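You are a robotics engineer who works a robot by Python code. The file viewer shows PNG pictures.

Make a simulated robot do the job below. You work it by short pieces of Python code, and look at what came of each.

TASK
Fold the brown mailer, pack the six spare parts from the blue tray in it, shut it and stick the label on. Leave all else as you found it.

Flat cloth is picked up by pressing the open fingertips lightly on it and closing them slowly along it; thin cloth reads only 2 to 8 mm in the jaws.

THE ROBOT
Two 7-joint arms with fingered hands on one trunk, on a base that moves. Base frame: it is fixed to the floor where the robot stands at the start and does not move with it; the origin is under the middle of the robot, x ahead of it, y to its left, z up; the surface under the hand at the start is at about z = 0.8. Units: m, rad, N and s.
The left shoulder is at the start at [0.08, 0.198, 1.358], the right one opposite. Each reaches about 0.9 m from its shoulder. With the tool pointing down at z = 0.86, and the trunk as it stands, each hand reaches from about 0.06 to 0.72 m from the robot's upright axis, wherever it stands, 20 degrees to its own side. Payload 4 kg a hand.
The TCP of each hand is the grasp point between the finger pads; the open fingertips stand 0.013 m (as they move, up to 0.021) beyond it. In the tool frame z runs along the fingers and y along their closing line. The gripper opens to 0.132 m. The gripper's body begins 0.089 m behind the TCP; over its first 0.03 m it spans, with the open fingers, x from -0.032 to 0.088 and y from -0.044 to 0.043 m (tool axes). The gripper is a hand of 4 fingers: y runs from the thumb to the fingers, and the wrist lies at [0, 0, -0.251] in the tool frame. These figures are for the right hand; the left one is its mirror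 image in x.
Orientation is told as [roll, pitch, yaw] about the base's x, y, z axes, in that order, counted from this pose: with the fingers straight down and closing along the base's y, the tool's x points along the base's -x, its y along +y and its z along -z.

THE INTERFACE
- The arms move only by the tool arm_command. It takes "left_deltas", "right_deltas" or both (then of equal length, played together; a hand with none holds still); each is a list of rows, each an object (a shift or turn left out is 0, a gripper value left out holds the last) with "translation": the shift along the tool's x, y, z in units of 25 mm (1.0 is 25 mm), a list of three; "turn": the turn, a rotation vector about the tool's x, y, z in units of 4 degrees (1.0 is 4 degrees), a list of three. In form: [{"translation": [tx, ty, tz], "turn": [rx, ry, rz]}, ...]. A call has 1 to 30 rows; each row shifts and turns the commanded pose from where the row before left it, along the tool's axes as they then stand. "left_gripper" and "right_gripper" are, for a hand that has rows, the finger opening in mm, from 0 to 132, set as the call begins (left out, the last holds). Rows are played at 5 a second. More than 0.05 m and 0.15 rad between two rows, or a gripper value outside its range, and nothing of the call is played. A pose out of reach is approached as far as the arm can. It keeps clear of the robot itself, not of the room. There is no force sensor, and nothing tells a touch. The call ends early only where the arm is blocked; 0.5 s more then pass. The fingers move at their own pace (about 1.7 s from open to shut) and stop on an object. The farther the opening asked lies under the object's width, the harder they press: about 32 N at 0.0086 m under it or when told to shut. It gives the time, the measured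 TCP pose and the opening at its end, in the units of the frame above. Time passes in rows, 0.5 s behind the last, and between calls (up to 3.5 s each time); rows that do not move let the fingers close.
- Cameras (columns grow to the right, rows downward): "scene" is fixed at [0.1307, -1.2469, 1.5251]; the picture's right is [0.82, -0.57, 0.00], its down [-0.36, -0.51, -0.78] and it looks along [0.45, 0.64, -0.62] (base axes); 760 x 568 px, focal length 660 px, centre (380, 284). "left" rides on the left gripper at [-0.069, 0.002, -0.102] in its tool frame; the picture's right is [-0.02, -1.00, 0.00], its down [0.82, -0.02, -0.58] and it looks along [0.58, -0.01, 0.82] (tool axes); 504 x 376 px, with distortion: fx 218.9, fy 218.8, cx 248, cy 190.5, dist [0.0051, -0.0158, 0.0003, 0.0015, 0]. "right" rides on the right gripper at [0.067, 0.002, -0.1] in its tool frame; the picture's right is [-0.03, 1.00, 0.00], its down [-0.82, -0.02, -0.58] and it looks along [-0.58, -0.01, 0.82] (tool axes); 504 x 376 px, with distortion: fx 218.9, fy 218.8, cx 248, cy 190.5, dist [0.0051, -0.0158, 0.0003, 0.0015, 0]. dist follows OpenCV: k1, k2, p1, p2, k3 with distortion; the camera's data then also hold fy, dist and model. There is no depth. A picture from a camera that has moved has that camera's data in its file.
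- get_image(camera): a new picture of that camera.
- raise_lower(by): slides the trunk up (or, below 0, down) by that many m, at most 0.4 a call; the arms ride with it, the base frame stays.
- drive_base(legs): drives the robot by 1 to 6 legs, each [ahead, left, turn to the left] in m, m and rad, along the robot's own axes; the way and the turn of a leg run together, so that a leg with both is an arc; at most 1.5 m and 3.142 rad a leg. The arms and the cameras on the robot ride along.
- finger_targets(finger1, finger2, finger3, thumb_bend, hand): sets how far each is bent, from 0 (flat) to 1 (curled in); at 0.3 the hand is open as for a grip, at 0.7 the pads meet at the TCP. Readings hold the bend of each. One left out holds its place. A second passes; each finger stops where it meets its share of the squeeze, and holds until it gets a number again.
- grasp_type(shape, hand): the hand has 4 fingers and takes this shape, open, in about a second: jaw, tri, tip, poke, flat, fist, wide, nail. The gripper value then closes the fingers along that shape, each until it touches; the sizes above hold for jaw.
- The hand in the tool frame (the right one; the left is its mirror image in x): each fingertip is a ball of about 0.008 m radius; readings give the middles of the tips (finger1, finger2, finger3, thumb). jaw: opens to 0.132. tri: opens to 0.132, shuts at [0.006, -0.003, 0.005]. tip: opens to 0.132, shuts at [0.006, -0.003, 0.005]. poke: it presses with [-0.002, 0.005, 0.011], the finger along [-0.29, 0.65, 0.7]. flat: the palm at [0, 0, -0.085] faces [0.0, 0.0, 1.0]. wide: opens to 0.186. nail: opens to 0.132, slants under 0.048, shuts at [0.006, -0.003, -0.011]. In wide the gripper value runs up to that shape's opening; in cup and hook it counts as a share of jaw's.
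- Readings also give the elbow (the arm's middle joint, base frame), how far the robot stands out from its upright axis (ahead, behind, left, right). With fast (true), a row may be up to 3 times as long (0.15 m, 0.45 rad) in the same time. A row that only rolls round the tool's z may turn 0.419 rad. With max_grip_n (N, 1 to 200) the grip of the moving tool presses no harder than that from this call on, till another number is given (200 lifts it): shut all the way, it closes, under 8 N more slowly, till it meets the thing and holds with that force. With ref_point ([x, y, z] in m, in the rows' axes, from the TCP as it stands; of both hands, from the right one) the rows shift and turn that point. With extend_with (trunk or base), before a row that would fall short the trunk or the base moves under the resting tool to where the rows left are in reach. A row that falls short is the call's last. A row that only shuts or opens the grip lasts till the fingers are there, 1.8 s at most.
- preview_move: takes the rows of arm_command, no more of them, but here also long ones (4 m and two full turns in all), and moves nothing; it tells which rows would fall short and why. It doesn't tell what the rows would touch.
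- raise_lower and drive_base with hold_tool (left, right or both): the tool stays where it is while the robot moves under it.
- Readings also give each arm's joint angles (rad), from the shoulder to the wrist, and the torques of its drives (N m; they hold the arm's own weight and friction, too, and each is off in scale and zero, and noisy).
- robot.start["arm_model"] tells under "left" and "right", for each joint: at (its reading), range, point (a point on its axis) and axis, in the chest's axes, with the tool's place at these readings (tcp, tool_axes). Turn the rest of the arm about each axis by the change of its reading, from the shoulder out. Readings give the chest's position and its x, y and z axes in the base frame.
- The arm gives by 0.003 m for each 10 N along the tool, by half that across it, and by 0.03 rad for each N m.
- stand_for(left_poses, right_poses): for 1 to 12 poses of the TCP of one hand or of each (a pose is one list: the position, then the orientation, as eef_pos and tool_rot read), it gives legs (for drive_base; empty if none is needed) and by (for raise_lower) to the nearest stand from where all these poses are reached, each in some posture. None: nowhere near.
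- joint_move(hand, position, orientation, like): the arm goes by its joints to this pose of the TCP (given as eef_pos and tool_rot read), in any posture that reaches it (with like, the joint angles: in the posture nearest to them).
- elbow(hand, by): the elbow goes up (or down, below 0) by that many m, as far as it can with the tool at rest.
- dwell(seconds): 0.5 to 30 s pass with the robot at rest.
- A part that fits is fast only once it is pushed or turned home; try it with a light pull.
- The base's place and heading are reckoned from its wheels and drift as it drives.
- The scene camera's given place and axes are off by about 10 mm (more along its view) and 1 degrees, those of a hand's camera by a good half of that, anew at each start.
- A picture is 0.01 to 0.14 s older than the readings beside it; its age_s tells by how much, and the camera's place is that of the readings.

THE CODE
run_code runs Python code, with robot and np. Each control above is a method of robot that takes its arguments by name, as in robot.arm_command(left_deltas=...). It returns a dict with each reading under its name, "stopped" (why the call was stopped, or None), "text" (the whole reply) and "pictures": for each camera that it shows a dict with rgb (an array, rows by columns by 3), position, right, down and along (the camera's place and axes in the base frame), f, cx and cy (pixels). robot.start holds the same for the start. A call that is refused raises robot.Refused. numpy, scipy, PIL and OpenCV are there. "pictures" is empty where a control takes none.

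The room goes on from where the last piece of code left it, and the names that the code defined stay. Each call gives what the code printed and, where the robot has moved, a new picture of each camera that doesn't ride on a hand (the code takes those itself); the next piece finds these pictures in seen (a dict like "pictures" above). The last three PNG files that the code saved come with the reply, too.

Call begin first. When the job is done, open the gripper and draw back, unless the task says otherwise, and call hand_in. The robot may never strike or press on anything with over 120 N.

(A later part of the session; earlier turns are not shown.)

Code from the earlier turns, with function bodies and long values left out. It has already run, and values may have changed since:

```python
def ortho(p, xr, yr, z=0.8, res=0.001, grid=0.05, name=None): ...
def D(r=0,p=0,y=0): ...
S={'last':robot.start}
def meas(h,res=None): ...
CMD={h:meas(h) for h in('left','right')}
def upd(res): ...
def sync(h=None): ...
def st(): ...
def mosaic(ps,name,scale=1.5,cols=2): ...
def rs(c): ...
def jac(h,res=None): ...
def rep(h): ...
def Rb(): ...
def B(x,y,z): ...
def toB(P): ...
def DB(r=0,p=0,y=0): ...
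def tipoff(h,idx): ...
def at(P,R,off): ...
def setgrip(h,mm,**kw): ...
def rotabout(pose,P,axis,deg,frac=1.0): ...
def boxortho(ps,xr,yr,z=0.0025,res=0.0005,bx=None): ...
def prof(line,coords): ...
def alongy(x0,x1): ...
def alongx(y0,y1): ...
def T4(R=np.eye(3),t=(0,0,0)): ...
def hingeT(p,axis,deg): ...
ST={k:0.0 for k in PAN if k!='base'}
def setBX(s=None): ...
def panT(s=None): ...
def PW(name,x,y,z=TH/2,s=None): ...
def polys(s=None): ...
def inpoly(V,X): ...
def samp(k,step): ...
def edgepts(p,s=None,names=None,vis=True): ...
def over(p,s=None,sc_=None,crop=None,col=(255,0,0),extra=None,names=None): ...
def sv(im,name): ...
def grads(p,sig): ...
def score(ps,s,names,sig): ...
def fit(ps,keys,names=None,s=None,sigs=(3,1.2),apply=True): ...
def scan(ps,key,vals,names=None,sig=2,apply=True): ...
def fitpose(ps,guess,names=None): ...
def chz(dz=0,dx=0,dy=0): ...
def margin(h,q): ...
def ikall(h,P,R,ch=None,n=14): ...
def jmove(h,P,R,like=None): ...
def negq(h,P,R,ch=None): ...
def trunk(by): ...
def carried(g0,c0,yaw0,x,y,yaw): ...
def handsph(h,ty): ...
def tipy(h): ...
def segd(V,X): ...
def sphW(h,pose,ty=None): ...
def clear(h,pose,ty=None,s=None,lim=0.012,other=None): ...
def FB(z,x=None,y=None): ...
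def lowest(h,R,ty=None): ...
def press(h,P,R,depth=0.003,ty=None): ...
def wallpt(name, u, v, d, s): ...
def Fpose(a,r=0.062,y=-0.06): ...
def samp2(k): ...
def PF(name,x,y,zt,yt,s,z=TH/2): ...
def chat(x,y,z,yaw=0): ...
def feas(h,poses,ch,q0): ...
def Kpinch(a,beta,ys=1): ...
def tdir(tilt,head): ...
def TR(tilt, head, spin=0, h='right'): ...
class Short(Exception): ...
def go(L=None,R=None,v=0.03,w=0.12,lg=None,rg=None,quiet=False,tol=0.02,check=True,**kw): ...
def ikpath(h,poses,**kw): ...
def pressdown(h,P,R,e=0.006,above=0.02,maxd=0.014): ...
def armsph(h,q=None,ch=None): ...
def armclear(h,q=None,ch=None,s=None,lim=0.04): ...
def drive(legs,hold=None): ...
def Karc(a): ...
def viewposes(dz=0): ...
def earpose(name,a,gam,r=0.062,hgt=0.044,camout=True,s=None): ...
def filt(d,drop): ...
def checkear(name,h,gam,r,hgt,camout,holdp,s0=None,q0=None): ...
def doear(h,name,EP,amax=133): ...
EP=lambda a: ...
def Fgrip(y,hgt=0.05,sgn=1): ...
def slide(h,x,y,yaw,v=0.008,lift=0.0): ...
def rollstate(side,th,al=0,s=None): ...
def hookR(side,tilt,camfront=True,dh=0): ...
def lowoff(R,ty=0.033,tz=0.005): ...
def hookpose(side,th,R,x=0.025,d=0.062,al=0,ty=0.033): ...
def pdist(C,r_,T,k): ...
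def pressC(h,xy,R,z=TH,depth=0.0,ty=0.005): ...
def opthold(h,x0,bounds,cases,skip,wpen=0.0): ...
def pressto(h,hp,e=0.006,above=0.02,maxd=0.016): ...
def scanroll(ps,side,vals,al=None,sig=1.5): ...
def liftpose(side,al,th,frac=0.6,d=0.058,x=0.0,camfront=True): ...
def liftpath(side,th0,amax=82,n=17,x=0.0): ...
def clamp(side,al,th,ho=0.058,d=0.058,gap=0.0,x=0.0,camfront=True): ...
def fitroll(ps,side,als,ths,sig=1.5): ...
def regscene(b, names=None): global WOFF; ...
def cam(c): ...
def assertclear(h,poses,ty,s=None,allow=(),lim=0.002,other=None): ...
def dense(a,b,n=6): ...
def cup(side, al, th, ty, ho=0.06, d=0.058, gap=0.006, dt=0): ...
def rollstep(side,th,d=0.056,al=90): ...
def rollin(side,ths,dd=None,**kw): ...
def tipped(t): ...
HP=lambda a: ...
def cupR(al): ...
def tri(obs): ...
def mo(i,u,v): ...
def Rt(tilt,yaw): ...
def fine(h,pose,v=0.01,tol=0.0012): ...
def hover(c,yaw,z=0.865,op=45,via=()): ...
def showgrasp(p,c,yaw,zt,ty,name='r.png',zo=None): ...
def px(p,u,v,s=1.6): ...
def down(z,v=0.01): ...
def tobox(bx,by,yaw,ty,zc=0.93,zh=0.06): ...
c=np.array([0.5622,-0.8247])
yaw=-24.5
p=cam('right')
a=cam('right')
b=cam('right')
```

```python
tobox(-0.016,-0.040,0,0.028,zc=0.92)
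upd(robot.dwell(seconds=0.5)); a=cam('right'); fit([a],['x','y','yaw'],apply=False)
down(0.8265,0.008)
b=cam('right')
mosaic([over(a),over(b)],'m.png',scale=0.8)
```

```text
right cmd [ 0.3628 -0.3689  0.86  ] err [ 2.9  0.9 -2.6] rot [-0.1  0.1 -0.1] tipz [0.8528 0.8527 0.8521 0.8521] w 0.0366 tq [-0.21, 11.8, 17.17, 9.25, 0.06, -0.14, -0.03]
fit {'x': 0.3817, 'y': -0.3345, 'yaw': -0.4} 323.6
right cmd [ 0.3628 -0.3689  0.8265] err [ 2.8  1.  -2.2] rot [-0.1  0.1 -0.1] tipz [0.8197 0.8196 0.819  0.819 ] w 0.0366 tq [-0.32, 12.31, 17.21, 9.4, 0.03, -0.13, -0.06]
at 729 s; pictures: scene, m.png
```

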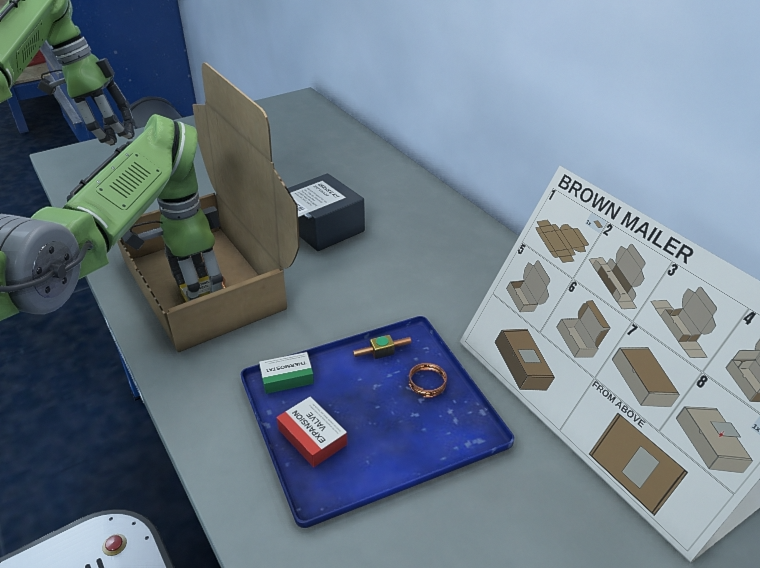

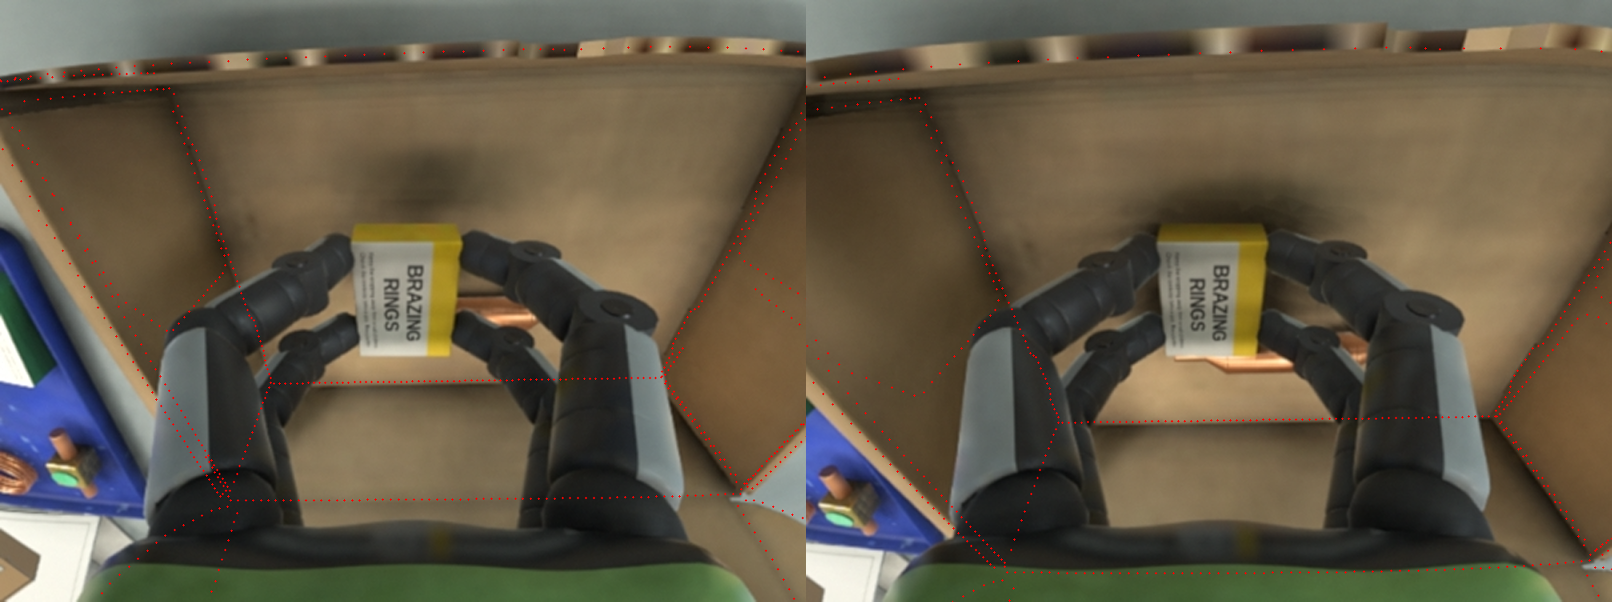

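```python
fit([a,b],['x','y','yaw'])
g=(B(0.029,-0.040,0.0265),Rt(0,0)); print(clear('right',g,0.034,lim=0.02))
go(R=g,v=0.005,quiet=True); rep('right')
down(0.8228,0.004); setgrip('right',50)
down(0.92,0.015); a=cam('right'); sv(over(a),'a.png')
```

```text
fit {'x': 0.381, 'y': -0.3346, 'yaw': -0.9} 568.8
{'base': 'f0T 11', 'lid': 'nub 6', 'table': 'f0T 13'}
right cmd [ 0.4094 -0.375   0.8265] err [ 3.3  0.8 -1.4] rot [-0.1  0.3 -0.1] tipz [0.8206 0.8203 0.8197 0.8199] w 0.0366 tq [-0.43, 13.61, 17.26, 9.22, 0.0, -0.08, -0.01]
right cmd [ 0.4094 -0.375   0.8228] err [ 2.8 -0.7 -2.7] rot [-0.1  0.2 -0.1] tipz [0.8155 0.8154 0.8148 0.8148] w 0.0366 tq [-0.81, 12.94, 16.99, 9.22, -0.02, -0.12, -0.02]
right 0.0504 [[0.018, 0.033, 0.0054], [-0.0178, 0.033, 0.0043], [-0.018, -0.0333, 0.005], [0.0191, -0.0328, 0.0056]]
right cmd [ 0.4094 -0.375   0.92  ] err [ 1.5  2.1 -2.5] rot [ 0.   0.1 -0.1] tipz [0.9121 0.9132 0.9125 0.9119] w 0.0504 tq [-0.55, 13.87, 16.69, 8.62, 0.09, -0.21, 0.0]
at 736 s; pictures: scene, a.png
```

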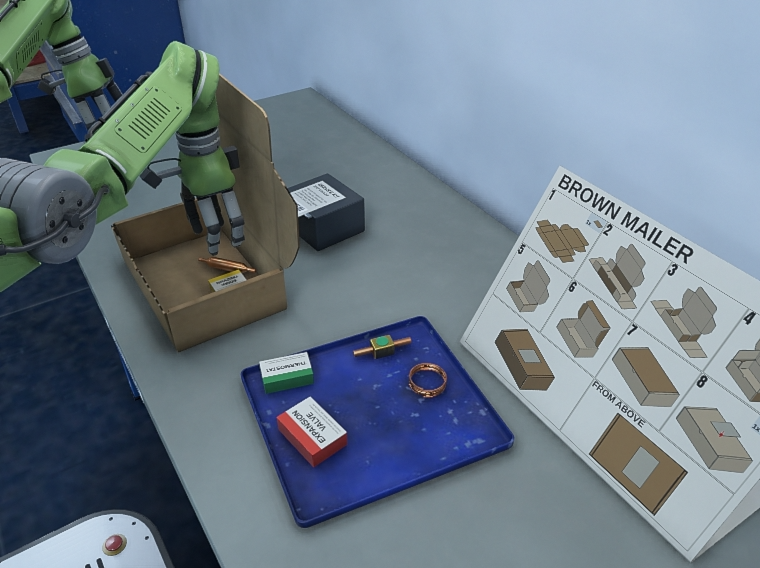

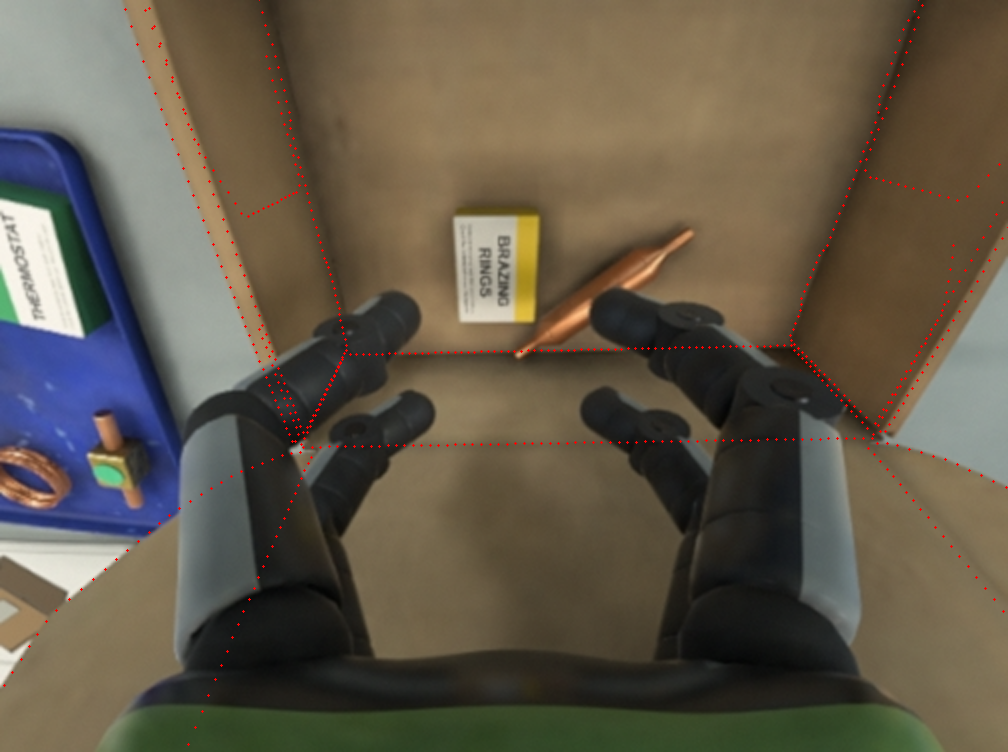

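```python
c=np.array([0.560,-0.7326]); yaw=-10
p=hover(c,yaw,op=62,via=[(np.array([0.38,-0.40,0.925]),D(0,0,0)),(np.array([0.375,-0.64,0.93]),D(0,0,0))])
showgrasp(p,c,yaw,0.815,0.039)
```

```text
right at [ 0.5614 -0.7328  0.8663] err [ 1.4 -0.2  1.3]
at 742 s; pictures: scene, r.png
```

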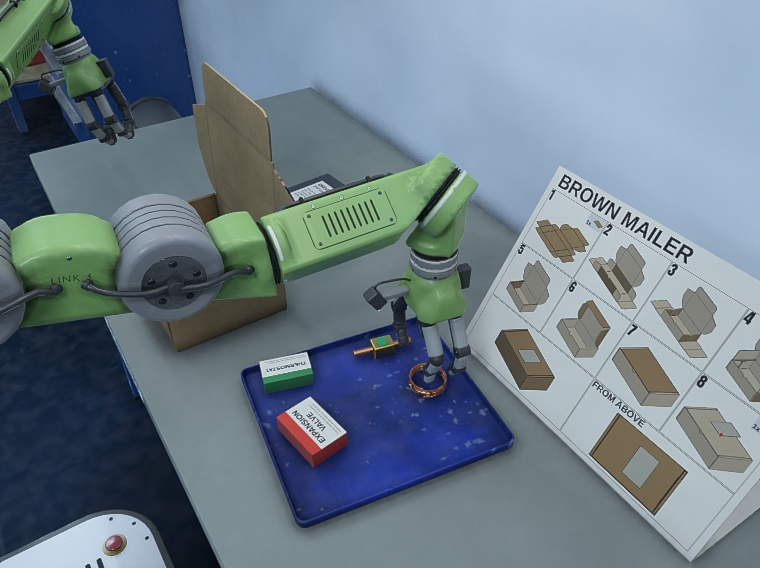

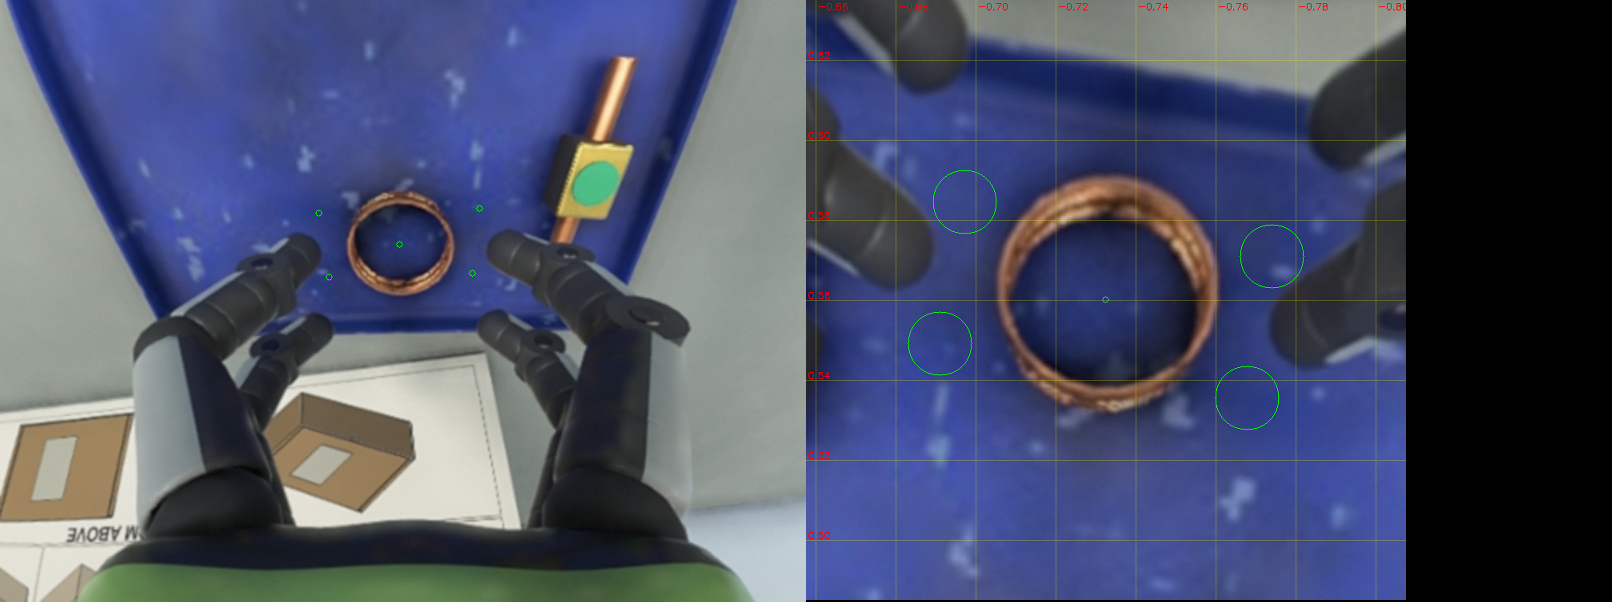

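```python
fine('right',(np.array([0.5612,-0.733,0.832]),D(0,0,-10)))
down(CMD['right'][0][2]-(meas('right')[0][2]-0.8185),0.005)
setgrip('right',0,max_grip_n=8); upd(robot.dwell(seconds=0.5)); rep('right'); zpick=meas('right')[0][2]
a=cam('right')
down(0.86,0.008); b=cam('right')
mosaic([a,b],'m.png',scale=1.5)
```

```text
right at [ 0.5615 -0.7339  0.8318] err [ 0.3 -0.9 -0.2]
right cmd [ 0.558  -0.7339  0.8196] err [ 2.4 -0.5 -0.8] rot [ 0.1 -0.  -0.4] tipz [0.8137 0.8138 0.8136 0.8137] w 0.0618 tq [-0.41, 16.76, 16.9, 9.34, 0.05, -0.21, -0.02]
right 0.0375 [[0.0178, 0.0265, 0.0055], [-0.0178, 0.0281, 0.006], [-0.0183, -0.0274, 0.0052], [0.0192, -0.0245, 0.0045]]
right cmd [ 0.558  -0.7339  0.8196] err [ 2.3 -0.4 -0.7] rot [ 0.1 -0.  -0.4] tipz [0.8134 0.8129 0.8137 0.8144] w 0.0375 tq [-0.13, 17.11, 16.85, 8.61, 0.03, -0.16, -0.04]
right cmd [ 0.558  -0.7339  0.86  ] err [ 2.6 -0.8 -3.7] rot [ 0.1 -0.  -0.4] tipz [0.8508 0.8503 0.8511 0.8518] w 0.0375 tq [-0.34, 17.52, 16.7, 8.42, 0.06, -0.15, -0.09]
at 749 s; pictures: scene, m.png
```

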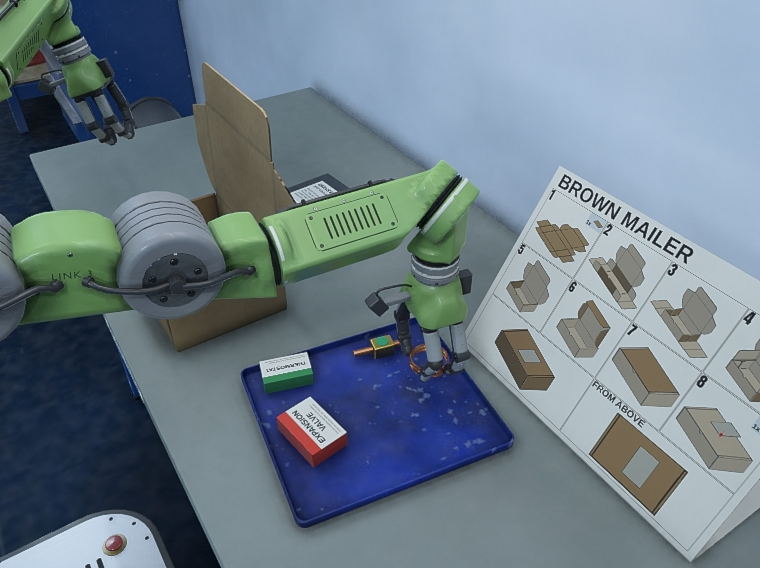

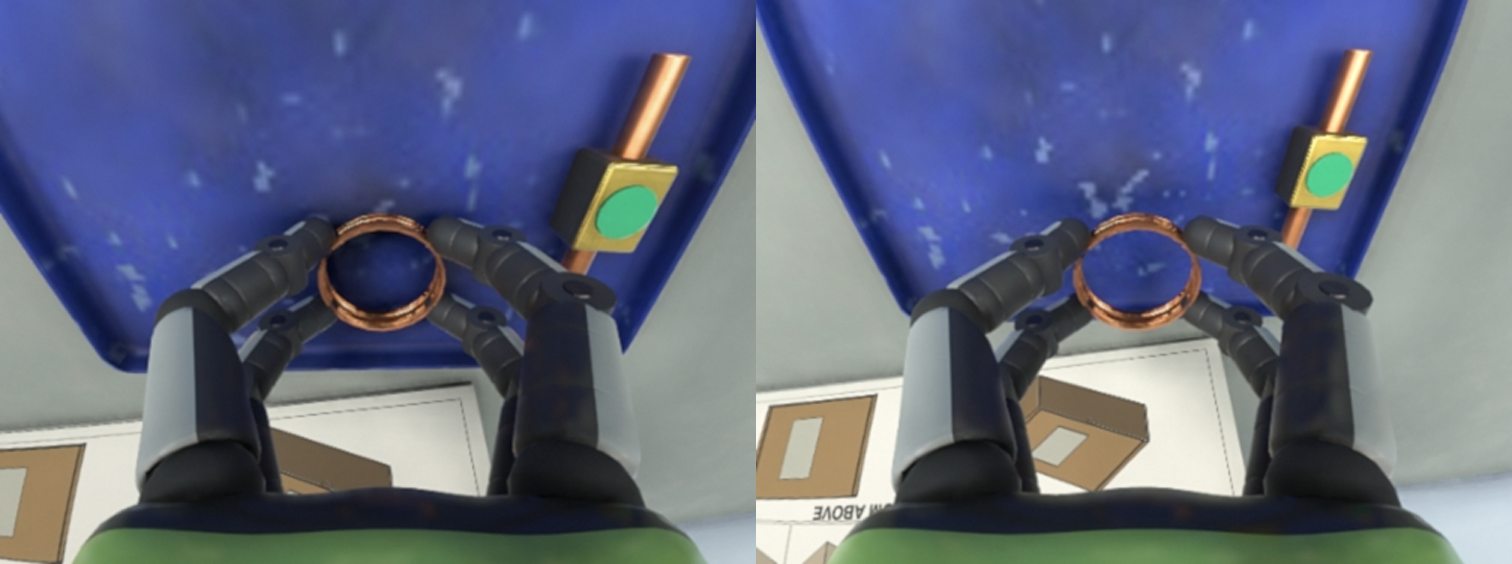

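```python
tobox(-0.027,0.030,0,0.028,zc=0.92)
down(0.8225,0.008)
a=cam('right')
g=(B(0.027,0.030,0.0215),Rt(0,0)); print(clear('right',g,0.034,lim=0.02))
go(R=g,v=0.005,quiet=True); rep('right')
b=cam('right')
mosaic([over(a),over(b)],'m.png',scale=0.8)
```

```text
right cmd [ 0.3545 -0.3042  0.86  ] err [ 3.2  0.5 -1.9] rot [-0.1 -0.2 -0.3] tipz [0.8522 0.8535 0.853  0.8535] w 0.0369 tq [-0.5, 14.0, 17.25, 9.3, 0.01, -0.03, -0.03]
right cmd [ 0.3545 -0.3042  0.8225] err [ 3.5  0.9 -2.1] rot [-0.1 -0.2 -0.3] tipz [0.8145 0.8158 0.8153 0.8158] w 0.0369 tq [0.04, 13.84, 17.31, 8.97, 0.08, -0.19, -0.09]
{'base': 'f0T 6', 'lid': 'nub 8', 'table': 'f0T 8'}
right cmd [ 0.4085 -0.305   0.8215] err [ 2.8  1.5 -1.9] rot [-0.1 -0.2 -0.3] tipz [0.8137 0.815  0.8145 0.815 ] w 0.0369 tq [0.16, 16.32, 17.14, 9.21, 0.09, -0.2, -0.08]
at 761 s; pictures: scene, m.png
```

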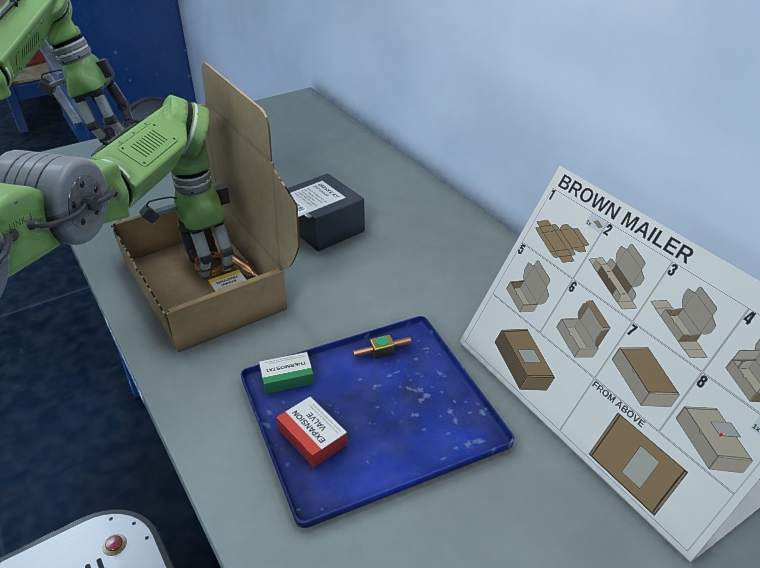

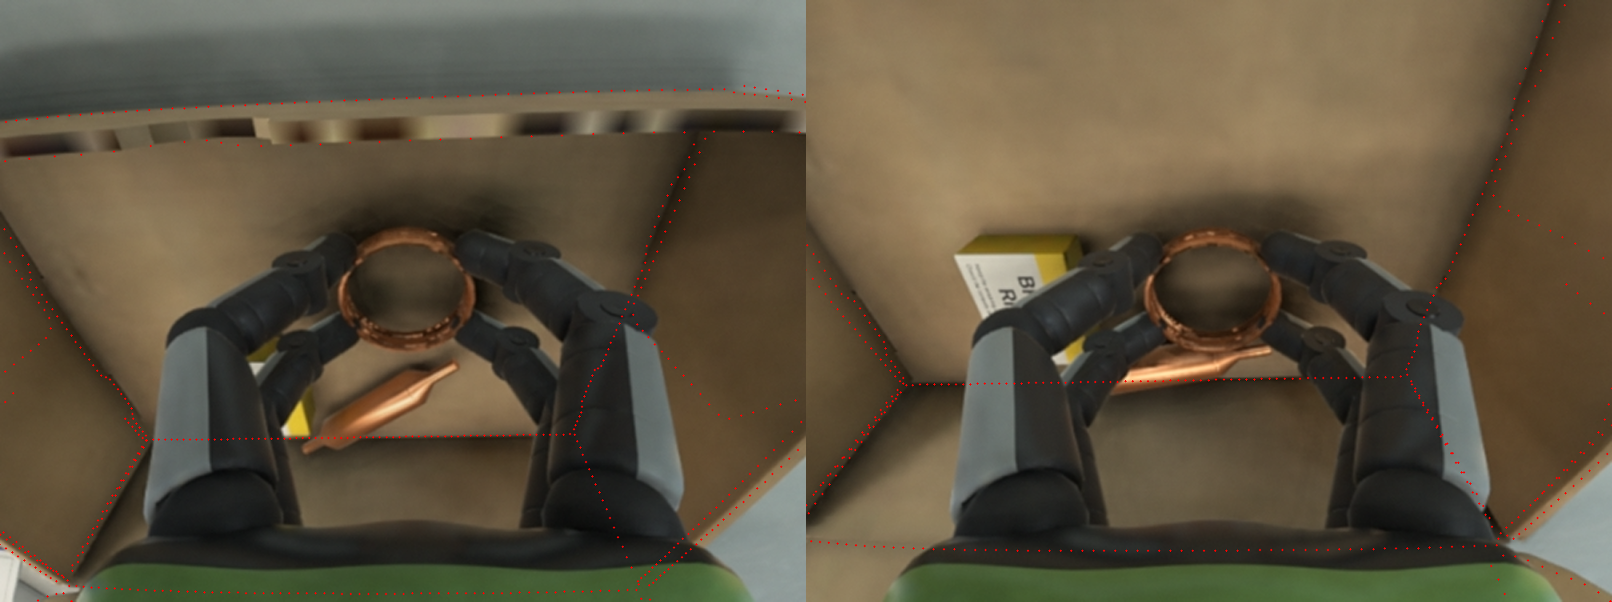

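```python
down(0.8188,0.004); setgrip('right',52)
down(0.92,0.015); a=cam('right')
def boxview(p,name='a.png',z=0.815):
    o=ortho(p,(ST['x']-0.11,ST['x']+0.11),(ST['y']-0.15,ST['y']+0.15),z,0.0003,0.02); mosaic([over(p),o],name,scale=0.8)
boxview(a)
c=np.array([0.5435,-0.645]); yaw=-13.7
p=hover(c,yaw,op=38,via=[(np.array([0.38,-0.36,0.925]),D(0,0,0)),(np.array([0.375,-0.66,0.93]),D(0,0,0)),(np.array([0.52,-0.66,0.93]),D(0,0,-10))])
showgrasp(p,c,yaw,0.83,0.027)
```

```text
right cmd [ 0.4085 -0.305   0.8188] err [ 2.6  0.6 -0.2] rot [-0.1 -0.3 -0.3] tipz [0.8127 0.8141 0.8135 0.814 ] w 0.0369 tq [-0.34, 15.68, 15.77, 7.64, 0.12, -0.05, -0.04]
right 0.0532 [[0.0182, 0.034, 0.0058], [-0.018, 0.0332, 0.005], [-0.0183, -0.0351, 0.0046], [0.0179, -0.0342, 0.0048]]
right cmd [ 0.4085 -0.305   0.92  ] err [ 4.9  1.5 -2.8] rot [ 0.1 -0.3 -0.3] tipz [0.9113 0.9123 0.9118 0.9123] w 0.0528 tq [-0.21, 16.23, 16.66, 8.4, 0.11, -0.23, 0.0]
right at [ 0.5425 -0.644   0.8651] err [-1.   1.   0.1]
at 771 s; pictures: scene, a.png, r.png
```

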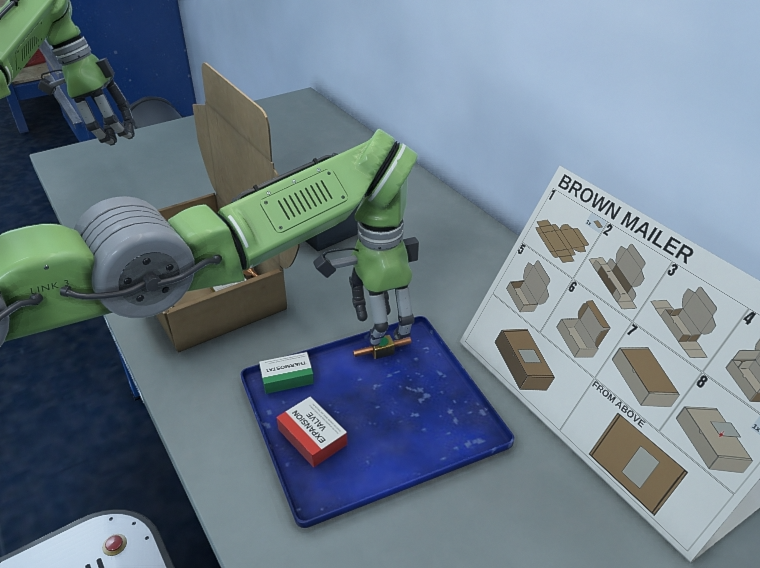

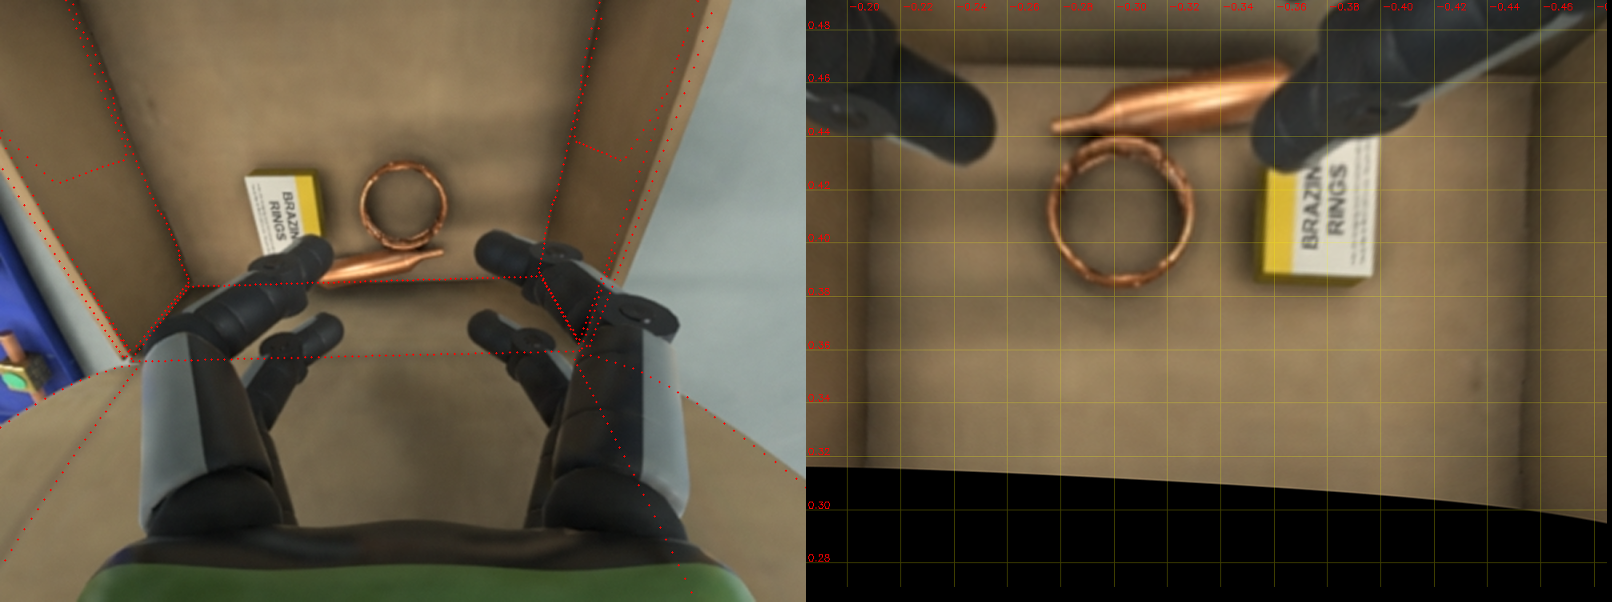

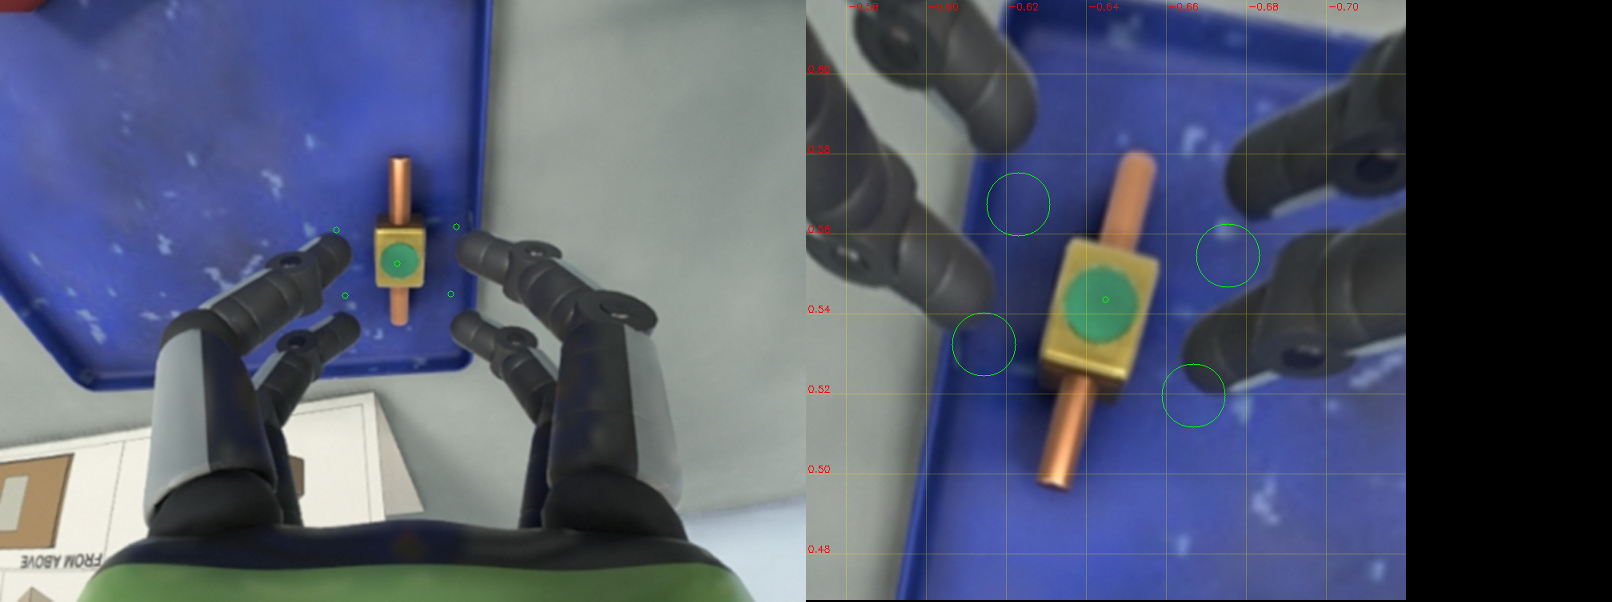

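```python
fine('right',(np.array([0.5416,-0.6435,0.838]),D(0,0,-13.7)))
down(CMD['right'][0][2]-(meas('right')[0][2]-0.823),0.005)
setgrip('right',0,max_grip_n=12); upd(robot.dwell(seconds=0.5)); rep('right'); zpick=meas('right')[0][2]
a=cam('right')
down(0.85,0.008); b=cam('right')
mosaic([a,b],'m.png',scale=1.5)
```

```text
right at [ 0.5423 -0.6452  0.8392] err [ 0.7 -1.7  1.2]
right cmd [ 0.5397 -0.6469  0.8225] err [ 3.2  1.8 -0.9] rot [ 0.2 -0.1  0.1] tipz [0.8166 0.8171 0.8165 0.8167] w 0.0387 tq [-0.13, 15.14, 16.98, 9.06, 0.1, -0.06, -0.07]
right 0.015 [[0.0181, 0.01, 0.0038], [-0.0174, 0.0176, 0.0053], [-0.0181, -0.0182, 0.0055], [0.0191, -0.0121, 0.0041]]
right cmd [ 0.5397 -0.6469  0.8225] err [ 3.1  1.8 -1.3] rot [ 0.  -0.1  0.1] tipz [0.8174 0.8159 0.8157 0.8171] w 0.015 tq [0.04, 15.74, 17.16, 9.03, 0.06, -0.13, -0.02]
right cmd [ 0.5397 -0.6469  0.85  ] err [2.6 1.4 0.8] rot [ 0.1 -0.2  0. ] tipz [0.8476 0.8456 0.8453 0.8482] w 0.0165 tq [-0.45, 16.48, 17.35, 8.95, 0.05, -0.16, -0.05]
at 778 s; pictures: scene, m.png
```

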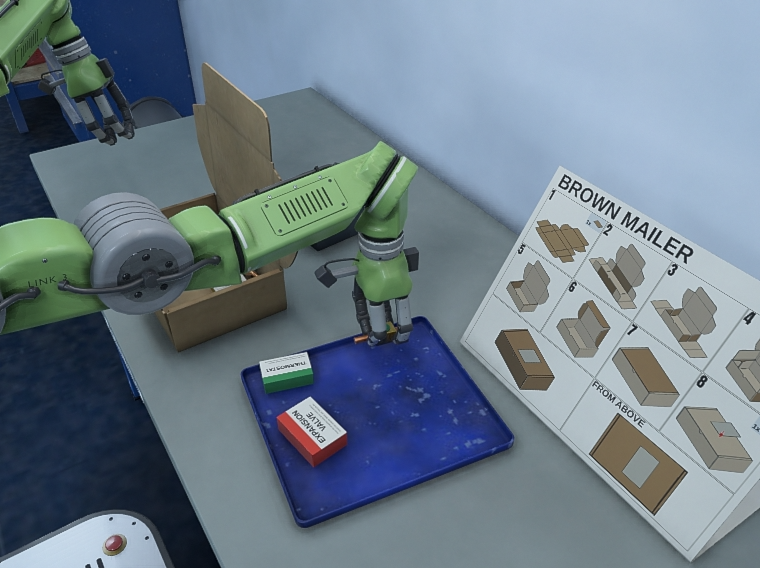

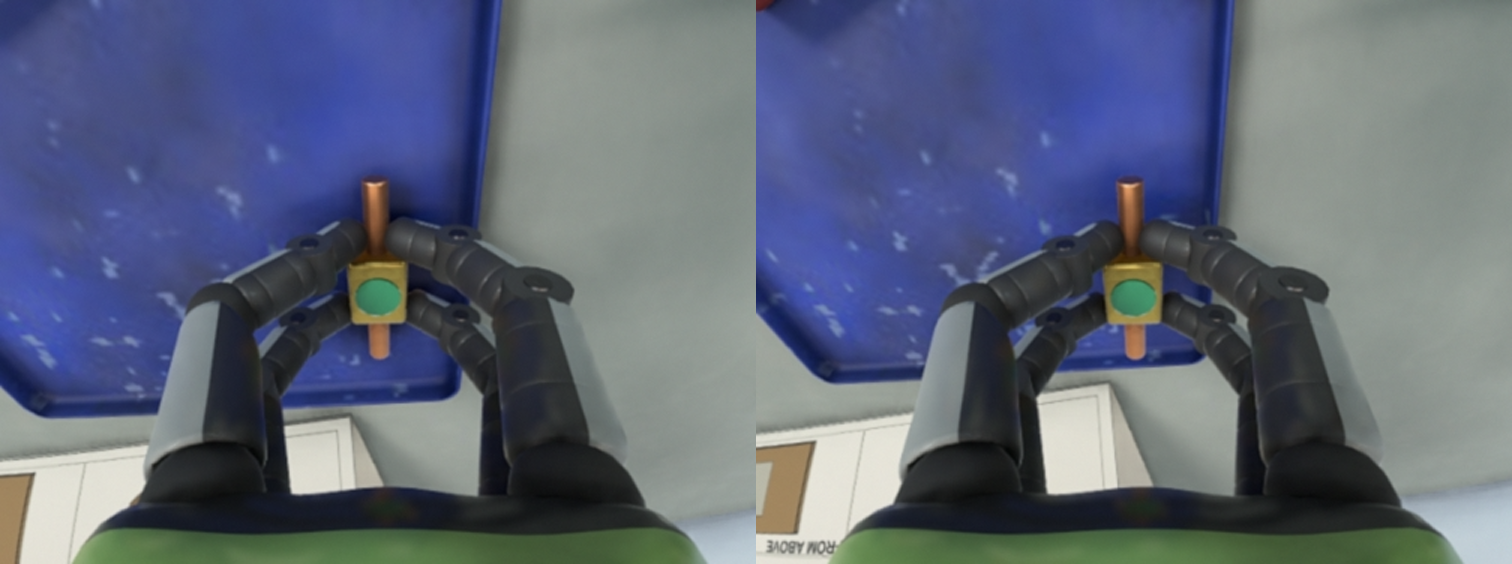

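```python
for x in(-0.026,-0.030): print(clear('right',(B(x,-0.003,0.02),Rt(0,90)),0.024,lim=0.02))
tobox(-0.028,-0.003,90,0.018,zc=0.92)
a=cam('right')
down(0.826,0.008); b=cam('right')
mosaic([over(a),over(b)],'m.png',scale=0.8)
```

```text
{'base': 'f0T 6', 'F': 'f0m 6', 'table': 'f0T 8'}
{'base': 'f0T 6', 'F': 'f0m 2', 'table': 'f0T 8'}
right cmd [ 0.353  -0.3372  0.86  ] err [4.7 1.8 0.4] rot [-0.1 -0.2 -0.1] tipz [0.8572 0.855  0.8549 0.8558] w 0.0156 tq [-0.67, 12.85, 17.64, 9.6, -0.03, -0.03, -0.01]
right cmd [ 0.353  -0.3372  0.826 ] err [4.2 1.6 0.6] rot [-0.1 -0.1 -0.1] tipz [0.8234 0.8213 0.8211 0.8219] w 0.0157 tq [0.03, 12.65, 17.05, 9.67, -0.04, -0.07, -0.06]
at 787 s; pictures: scene, m.png
```

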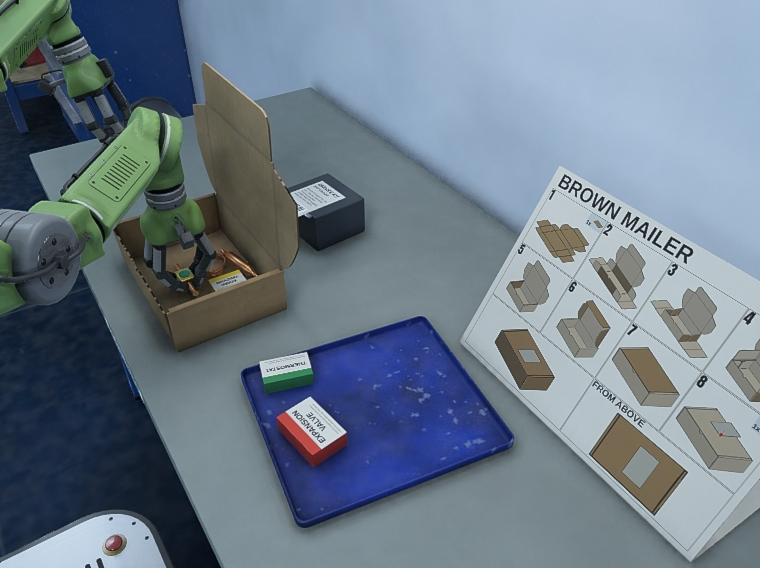

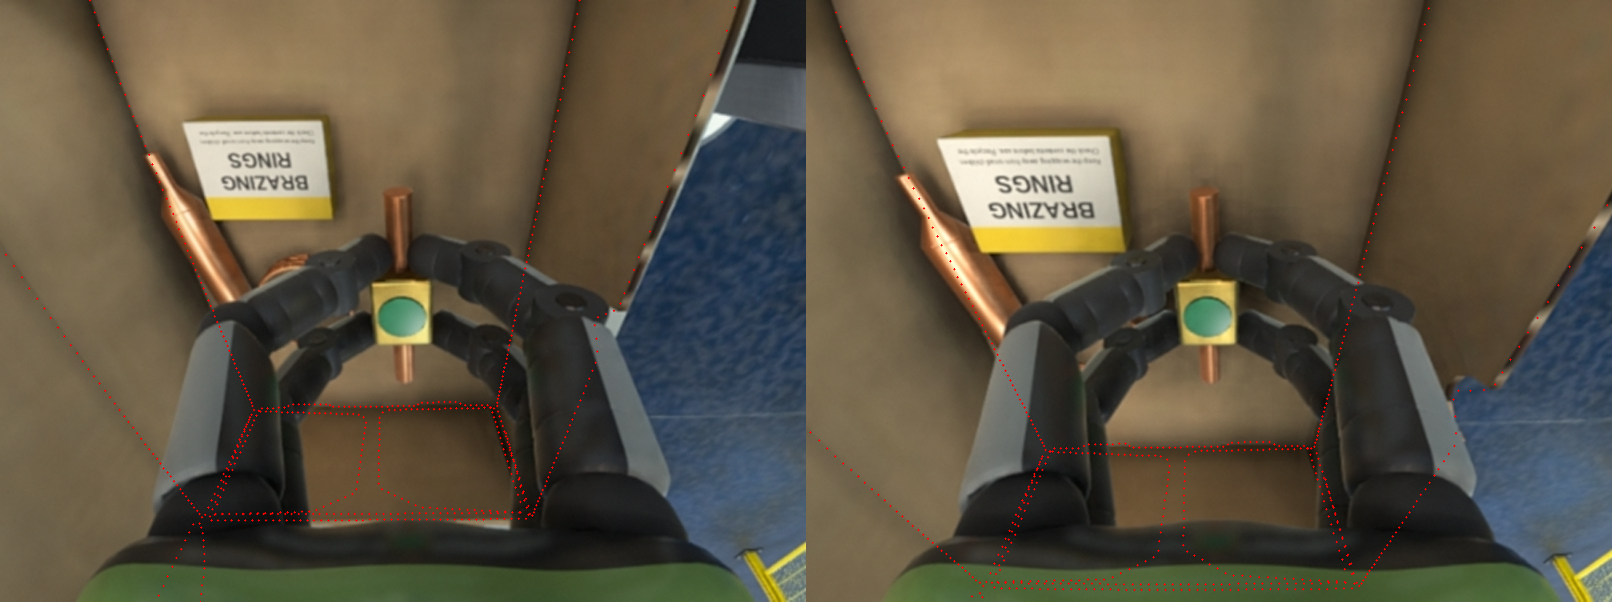

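```python
sync('right')
go(R=(B(-0.027,-0.003,0.0192),Rt(0,90)),v=0.004,quiet=True); rep('right')
setgrip('right',32); down(0.92,0.015); a=cam('right'); boxview(a)
c=np.array([0.3785,-0.7232]); yaw=6.5
p=hover(c,yaw,op=98,via=[(np.array([0.365,-0.55,0.925]),D(0,0,45))])
showgrasp(p,c,yaw,0.831,0.057)
```

```text
right cmd [ 0.354  -0.3372  0.8192] err [-1.2  0.7 -0.2] rot [ 0.1 -0.3 -0.1] tipz [0.8157 0.8136 0.8136 0.8143] w 0.0156 tq [-0.12, 10.53, 14.59, 7.57, 0.05, -0.22, -0.05]
right 0.0323 [[0.019, 0.0242, 0.0048], [-0.0181, 0.0243, 0.0042], [-0.0176, -0.0228, 0.0048], [0.0192, -0.0229, 0.006]]
right cmd [ 0.354  -0.3372  0.92  ] err [-2.3 -0.2 -1.7] rot [ 0.1 -0.2 -0.1] tipz [0.9134 0.914  0.9136 0.9123] w 0.0323 tq [-0.17, 12.92, 16.67, 8.52, 0.08, -0.2, 0.01]
right at [ 0.3778 -0.7226  0.8654] err [-0.7  0.6  0.4]
at 798 s; pictures: scene, a.png, r.png
```

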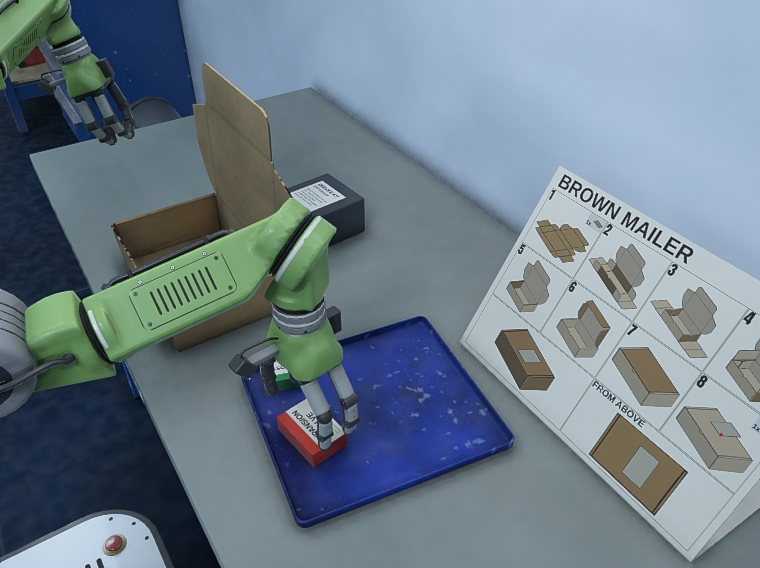

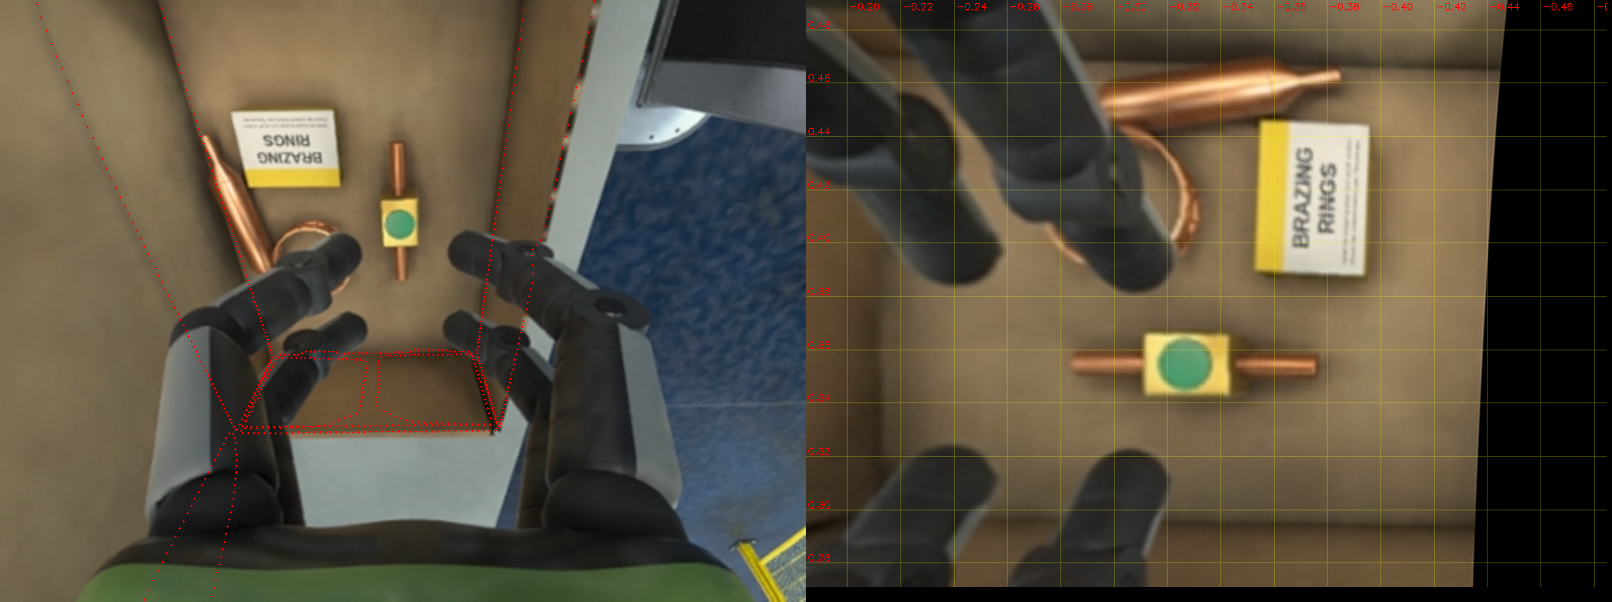

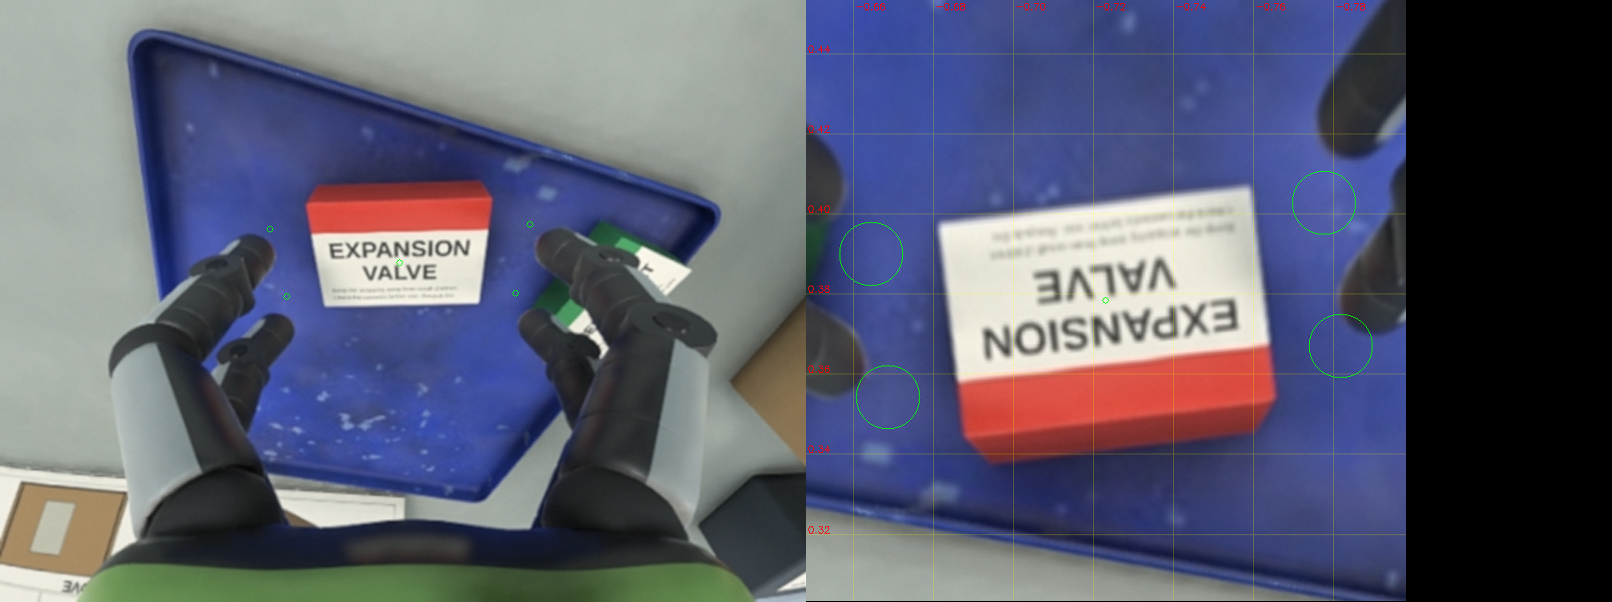

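```python
fine('right',(np.array([0.3762,-0.7235,0.842]),D(0,0,6.5)))
down(CMD['right'][0][2]-(meas('right')[0][2]-0.8245),0.006)
setgrip('right',0,max_grip_n=12); upd(robot.dwell(seconds=0.5)); rep('right'); zpick=meas('right')[0][2]
a=cam('right')
down(0.86,0.008); b=cam('right')
mosaic([a,b],'m.png',scale=1.5)
```

```text
right at [ 0.3767 -0.7234  0.844 ] err [0.5 0.1 2. ]
right cmd [ 0.3773 -0.7242  0.8254] err [ 0.9  0.1 -0.2] rot [ 0.1 -0.1  0. ] tipz [0.8196 0.819  0.8193 0.8203] w 0.0974 tq [-0.66, 6.76, 15.52, 8.9, -0.02, -0.07, -0.02]
right 0.0748 [[0.0177, 0.0442, 0.0046], [-0.0179, 0.0442, 0.0039], [-0.018, -0.0468, 0.0054], [0.0191, -0.0464, 0.0051]]
right cmd [ 0.3773 -0.7242  0.8254] err [ 0.9  0.1 -0.1] rot [ 0.  -0.1  0. ] tipz [0.8207 0.8214 0.8199 0.8202] w 0.0748 tq [-0.5, 7.15, 15.59, 9.05, 0.0, -0.14, -0.01]
right cmd [ 0.3773 -0.7242  0.86  ] err [-1.1 -0.6 -3.1] rot [ 0.1 -0.1  0. ] tipz [0.8524 0.8531 0.8514 0.8517] w 0.0748 tq [0.28, 7.97, 16.55, 9.23, 0.08, -0.23, -0.05]
at 805 s; pictures: scene, m.png
```

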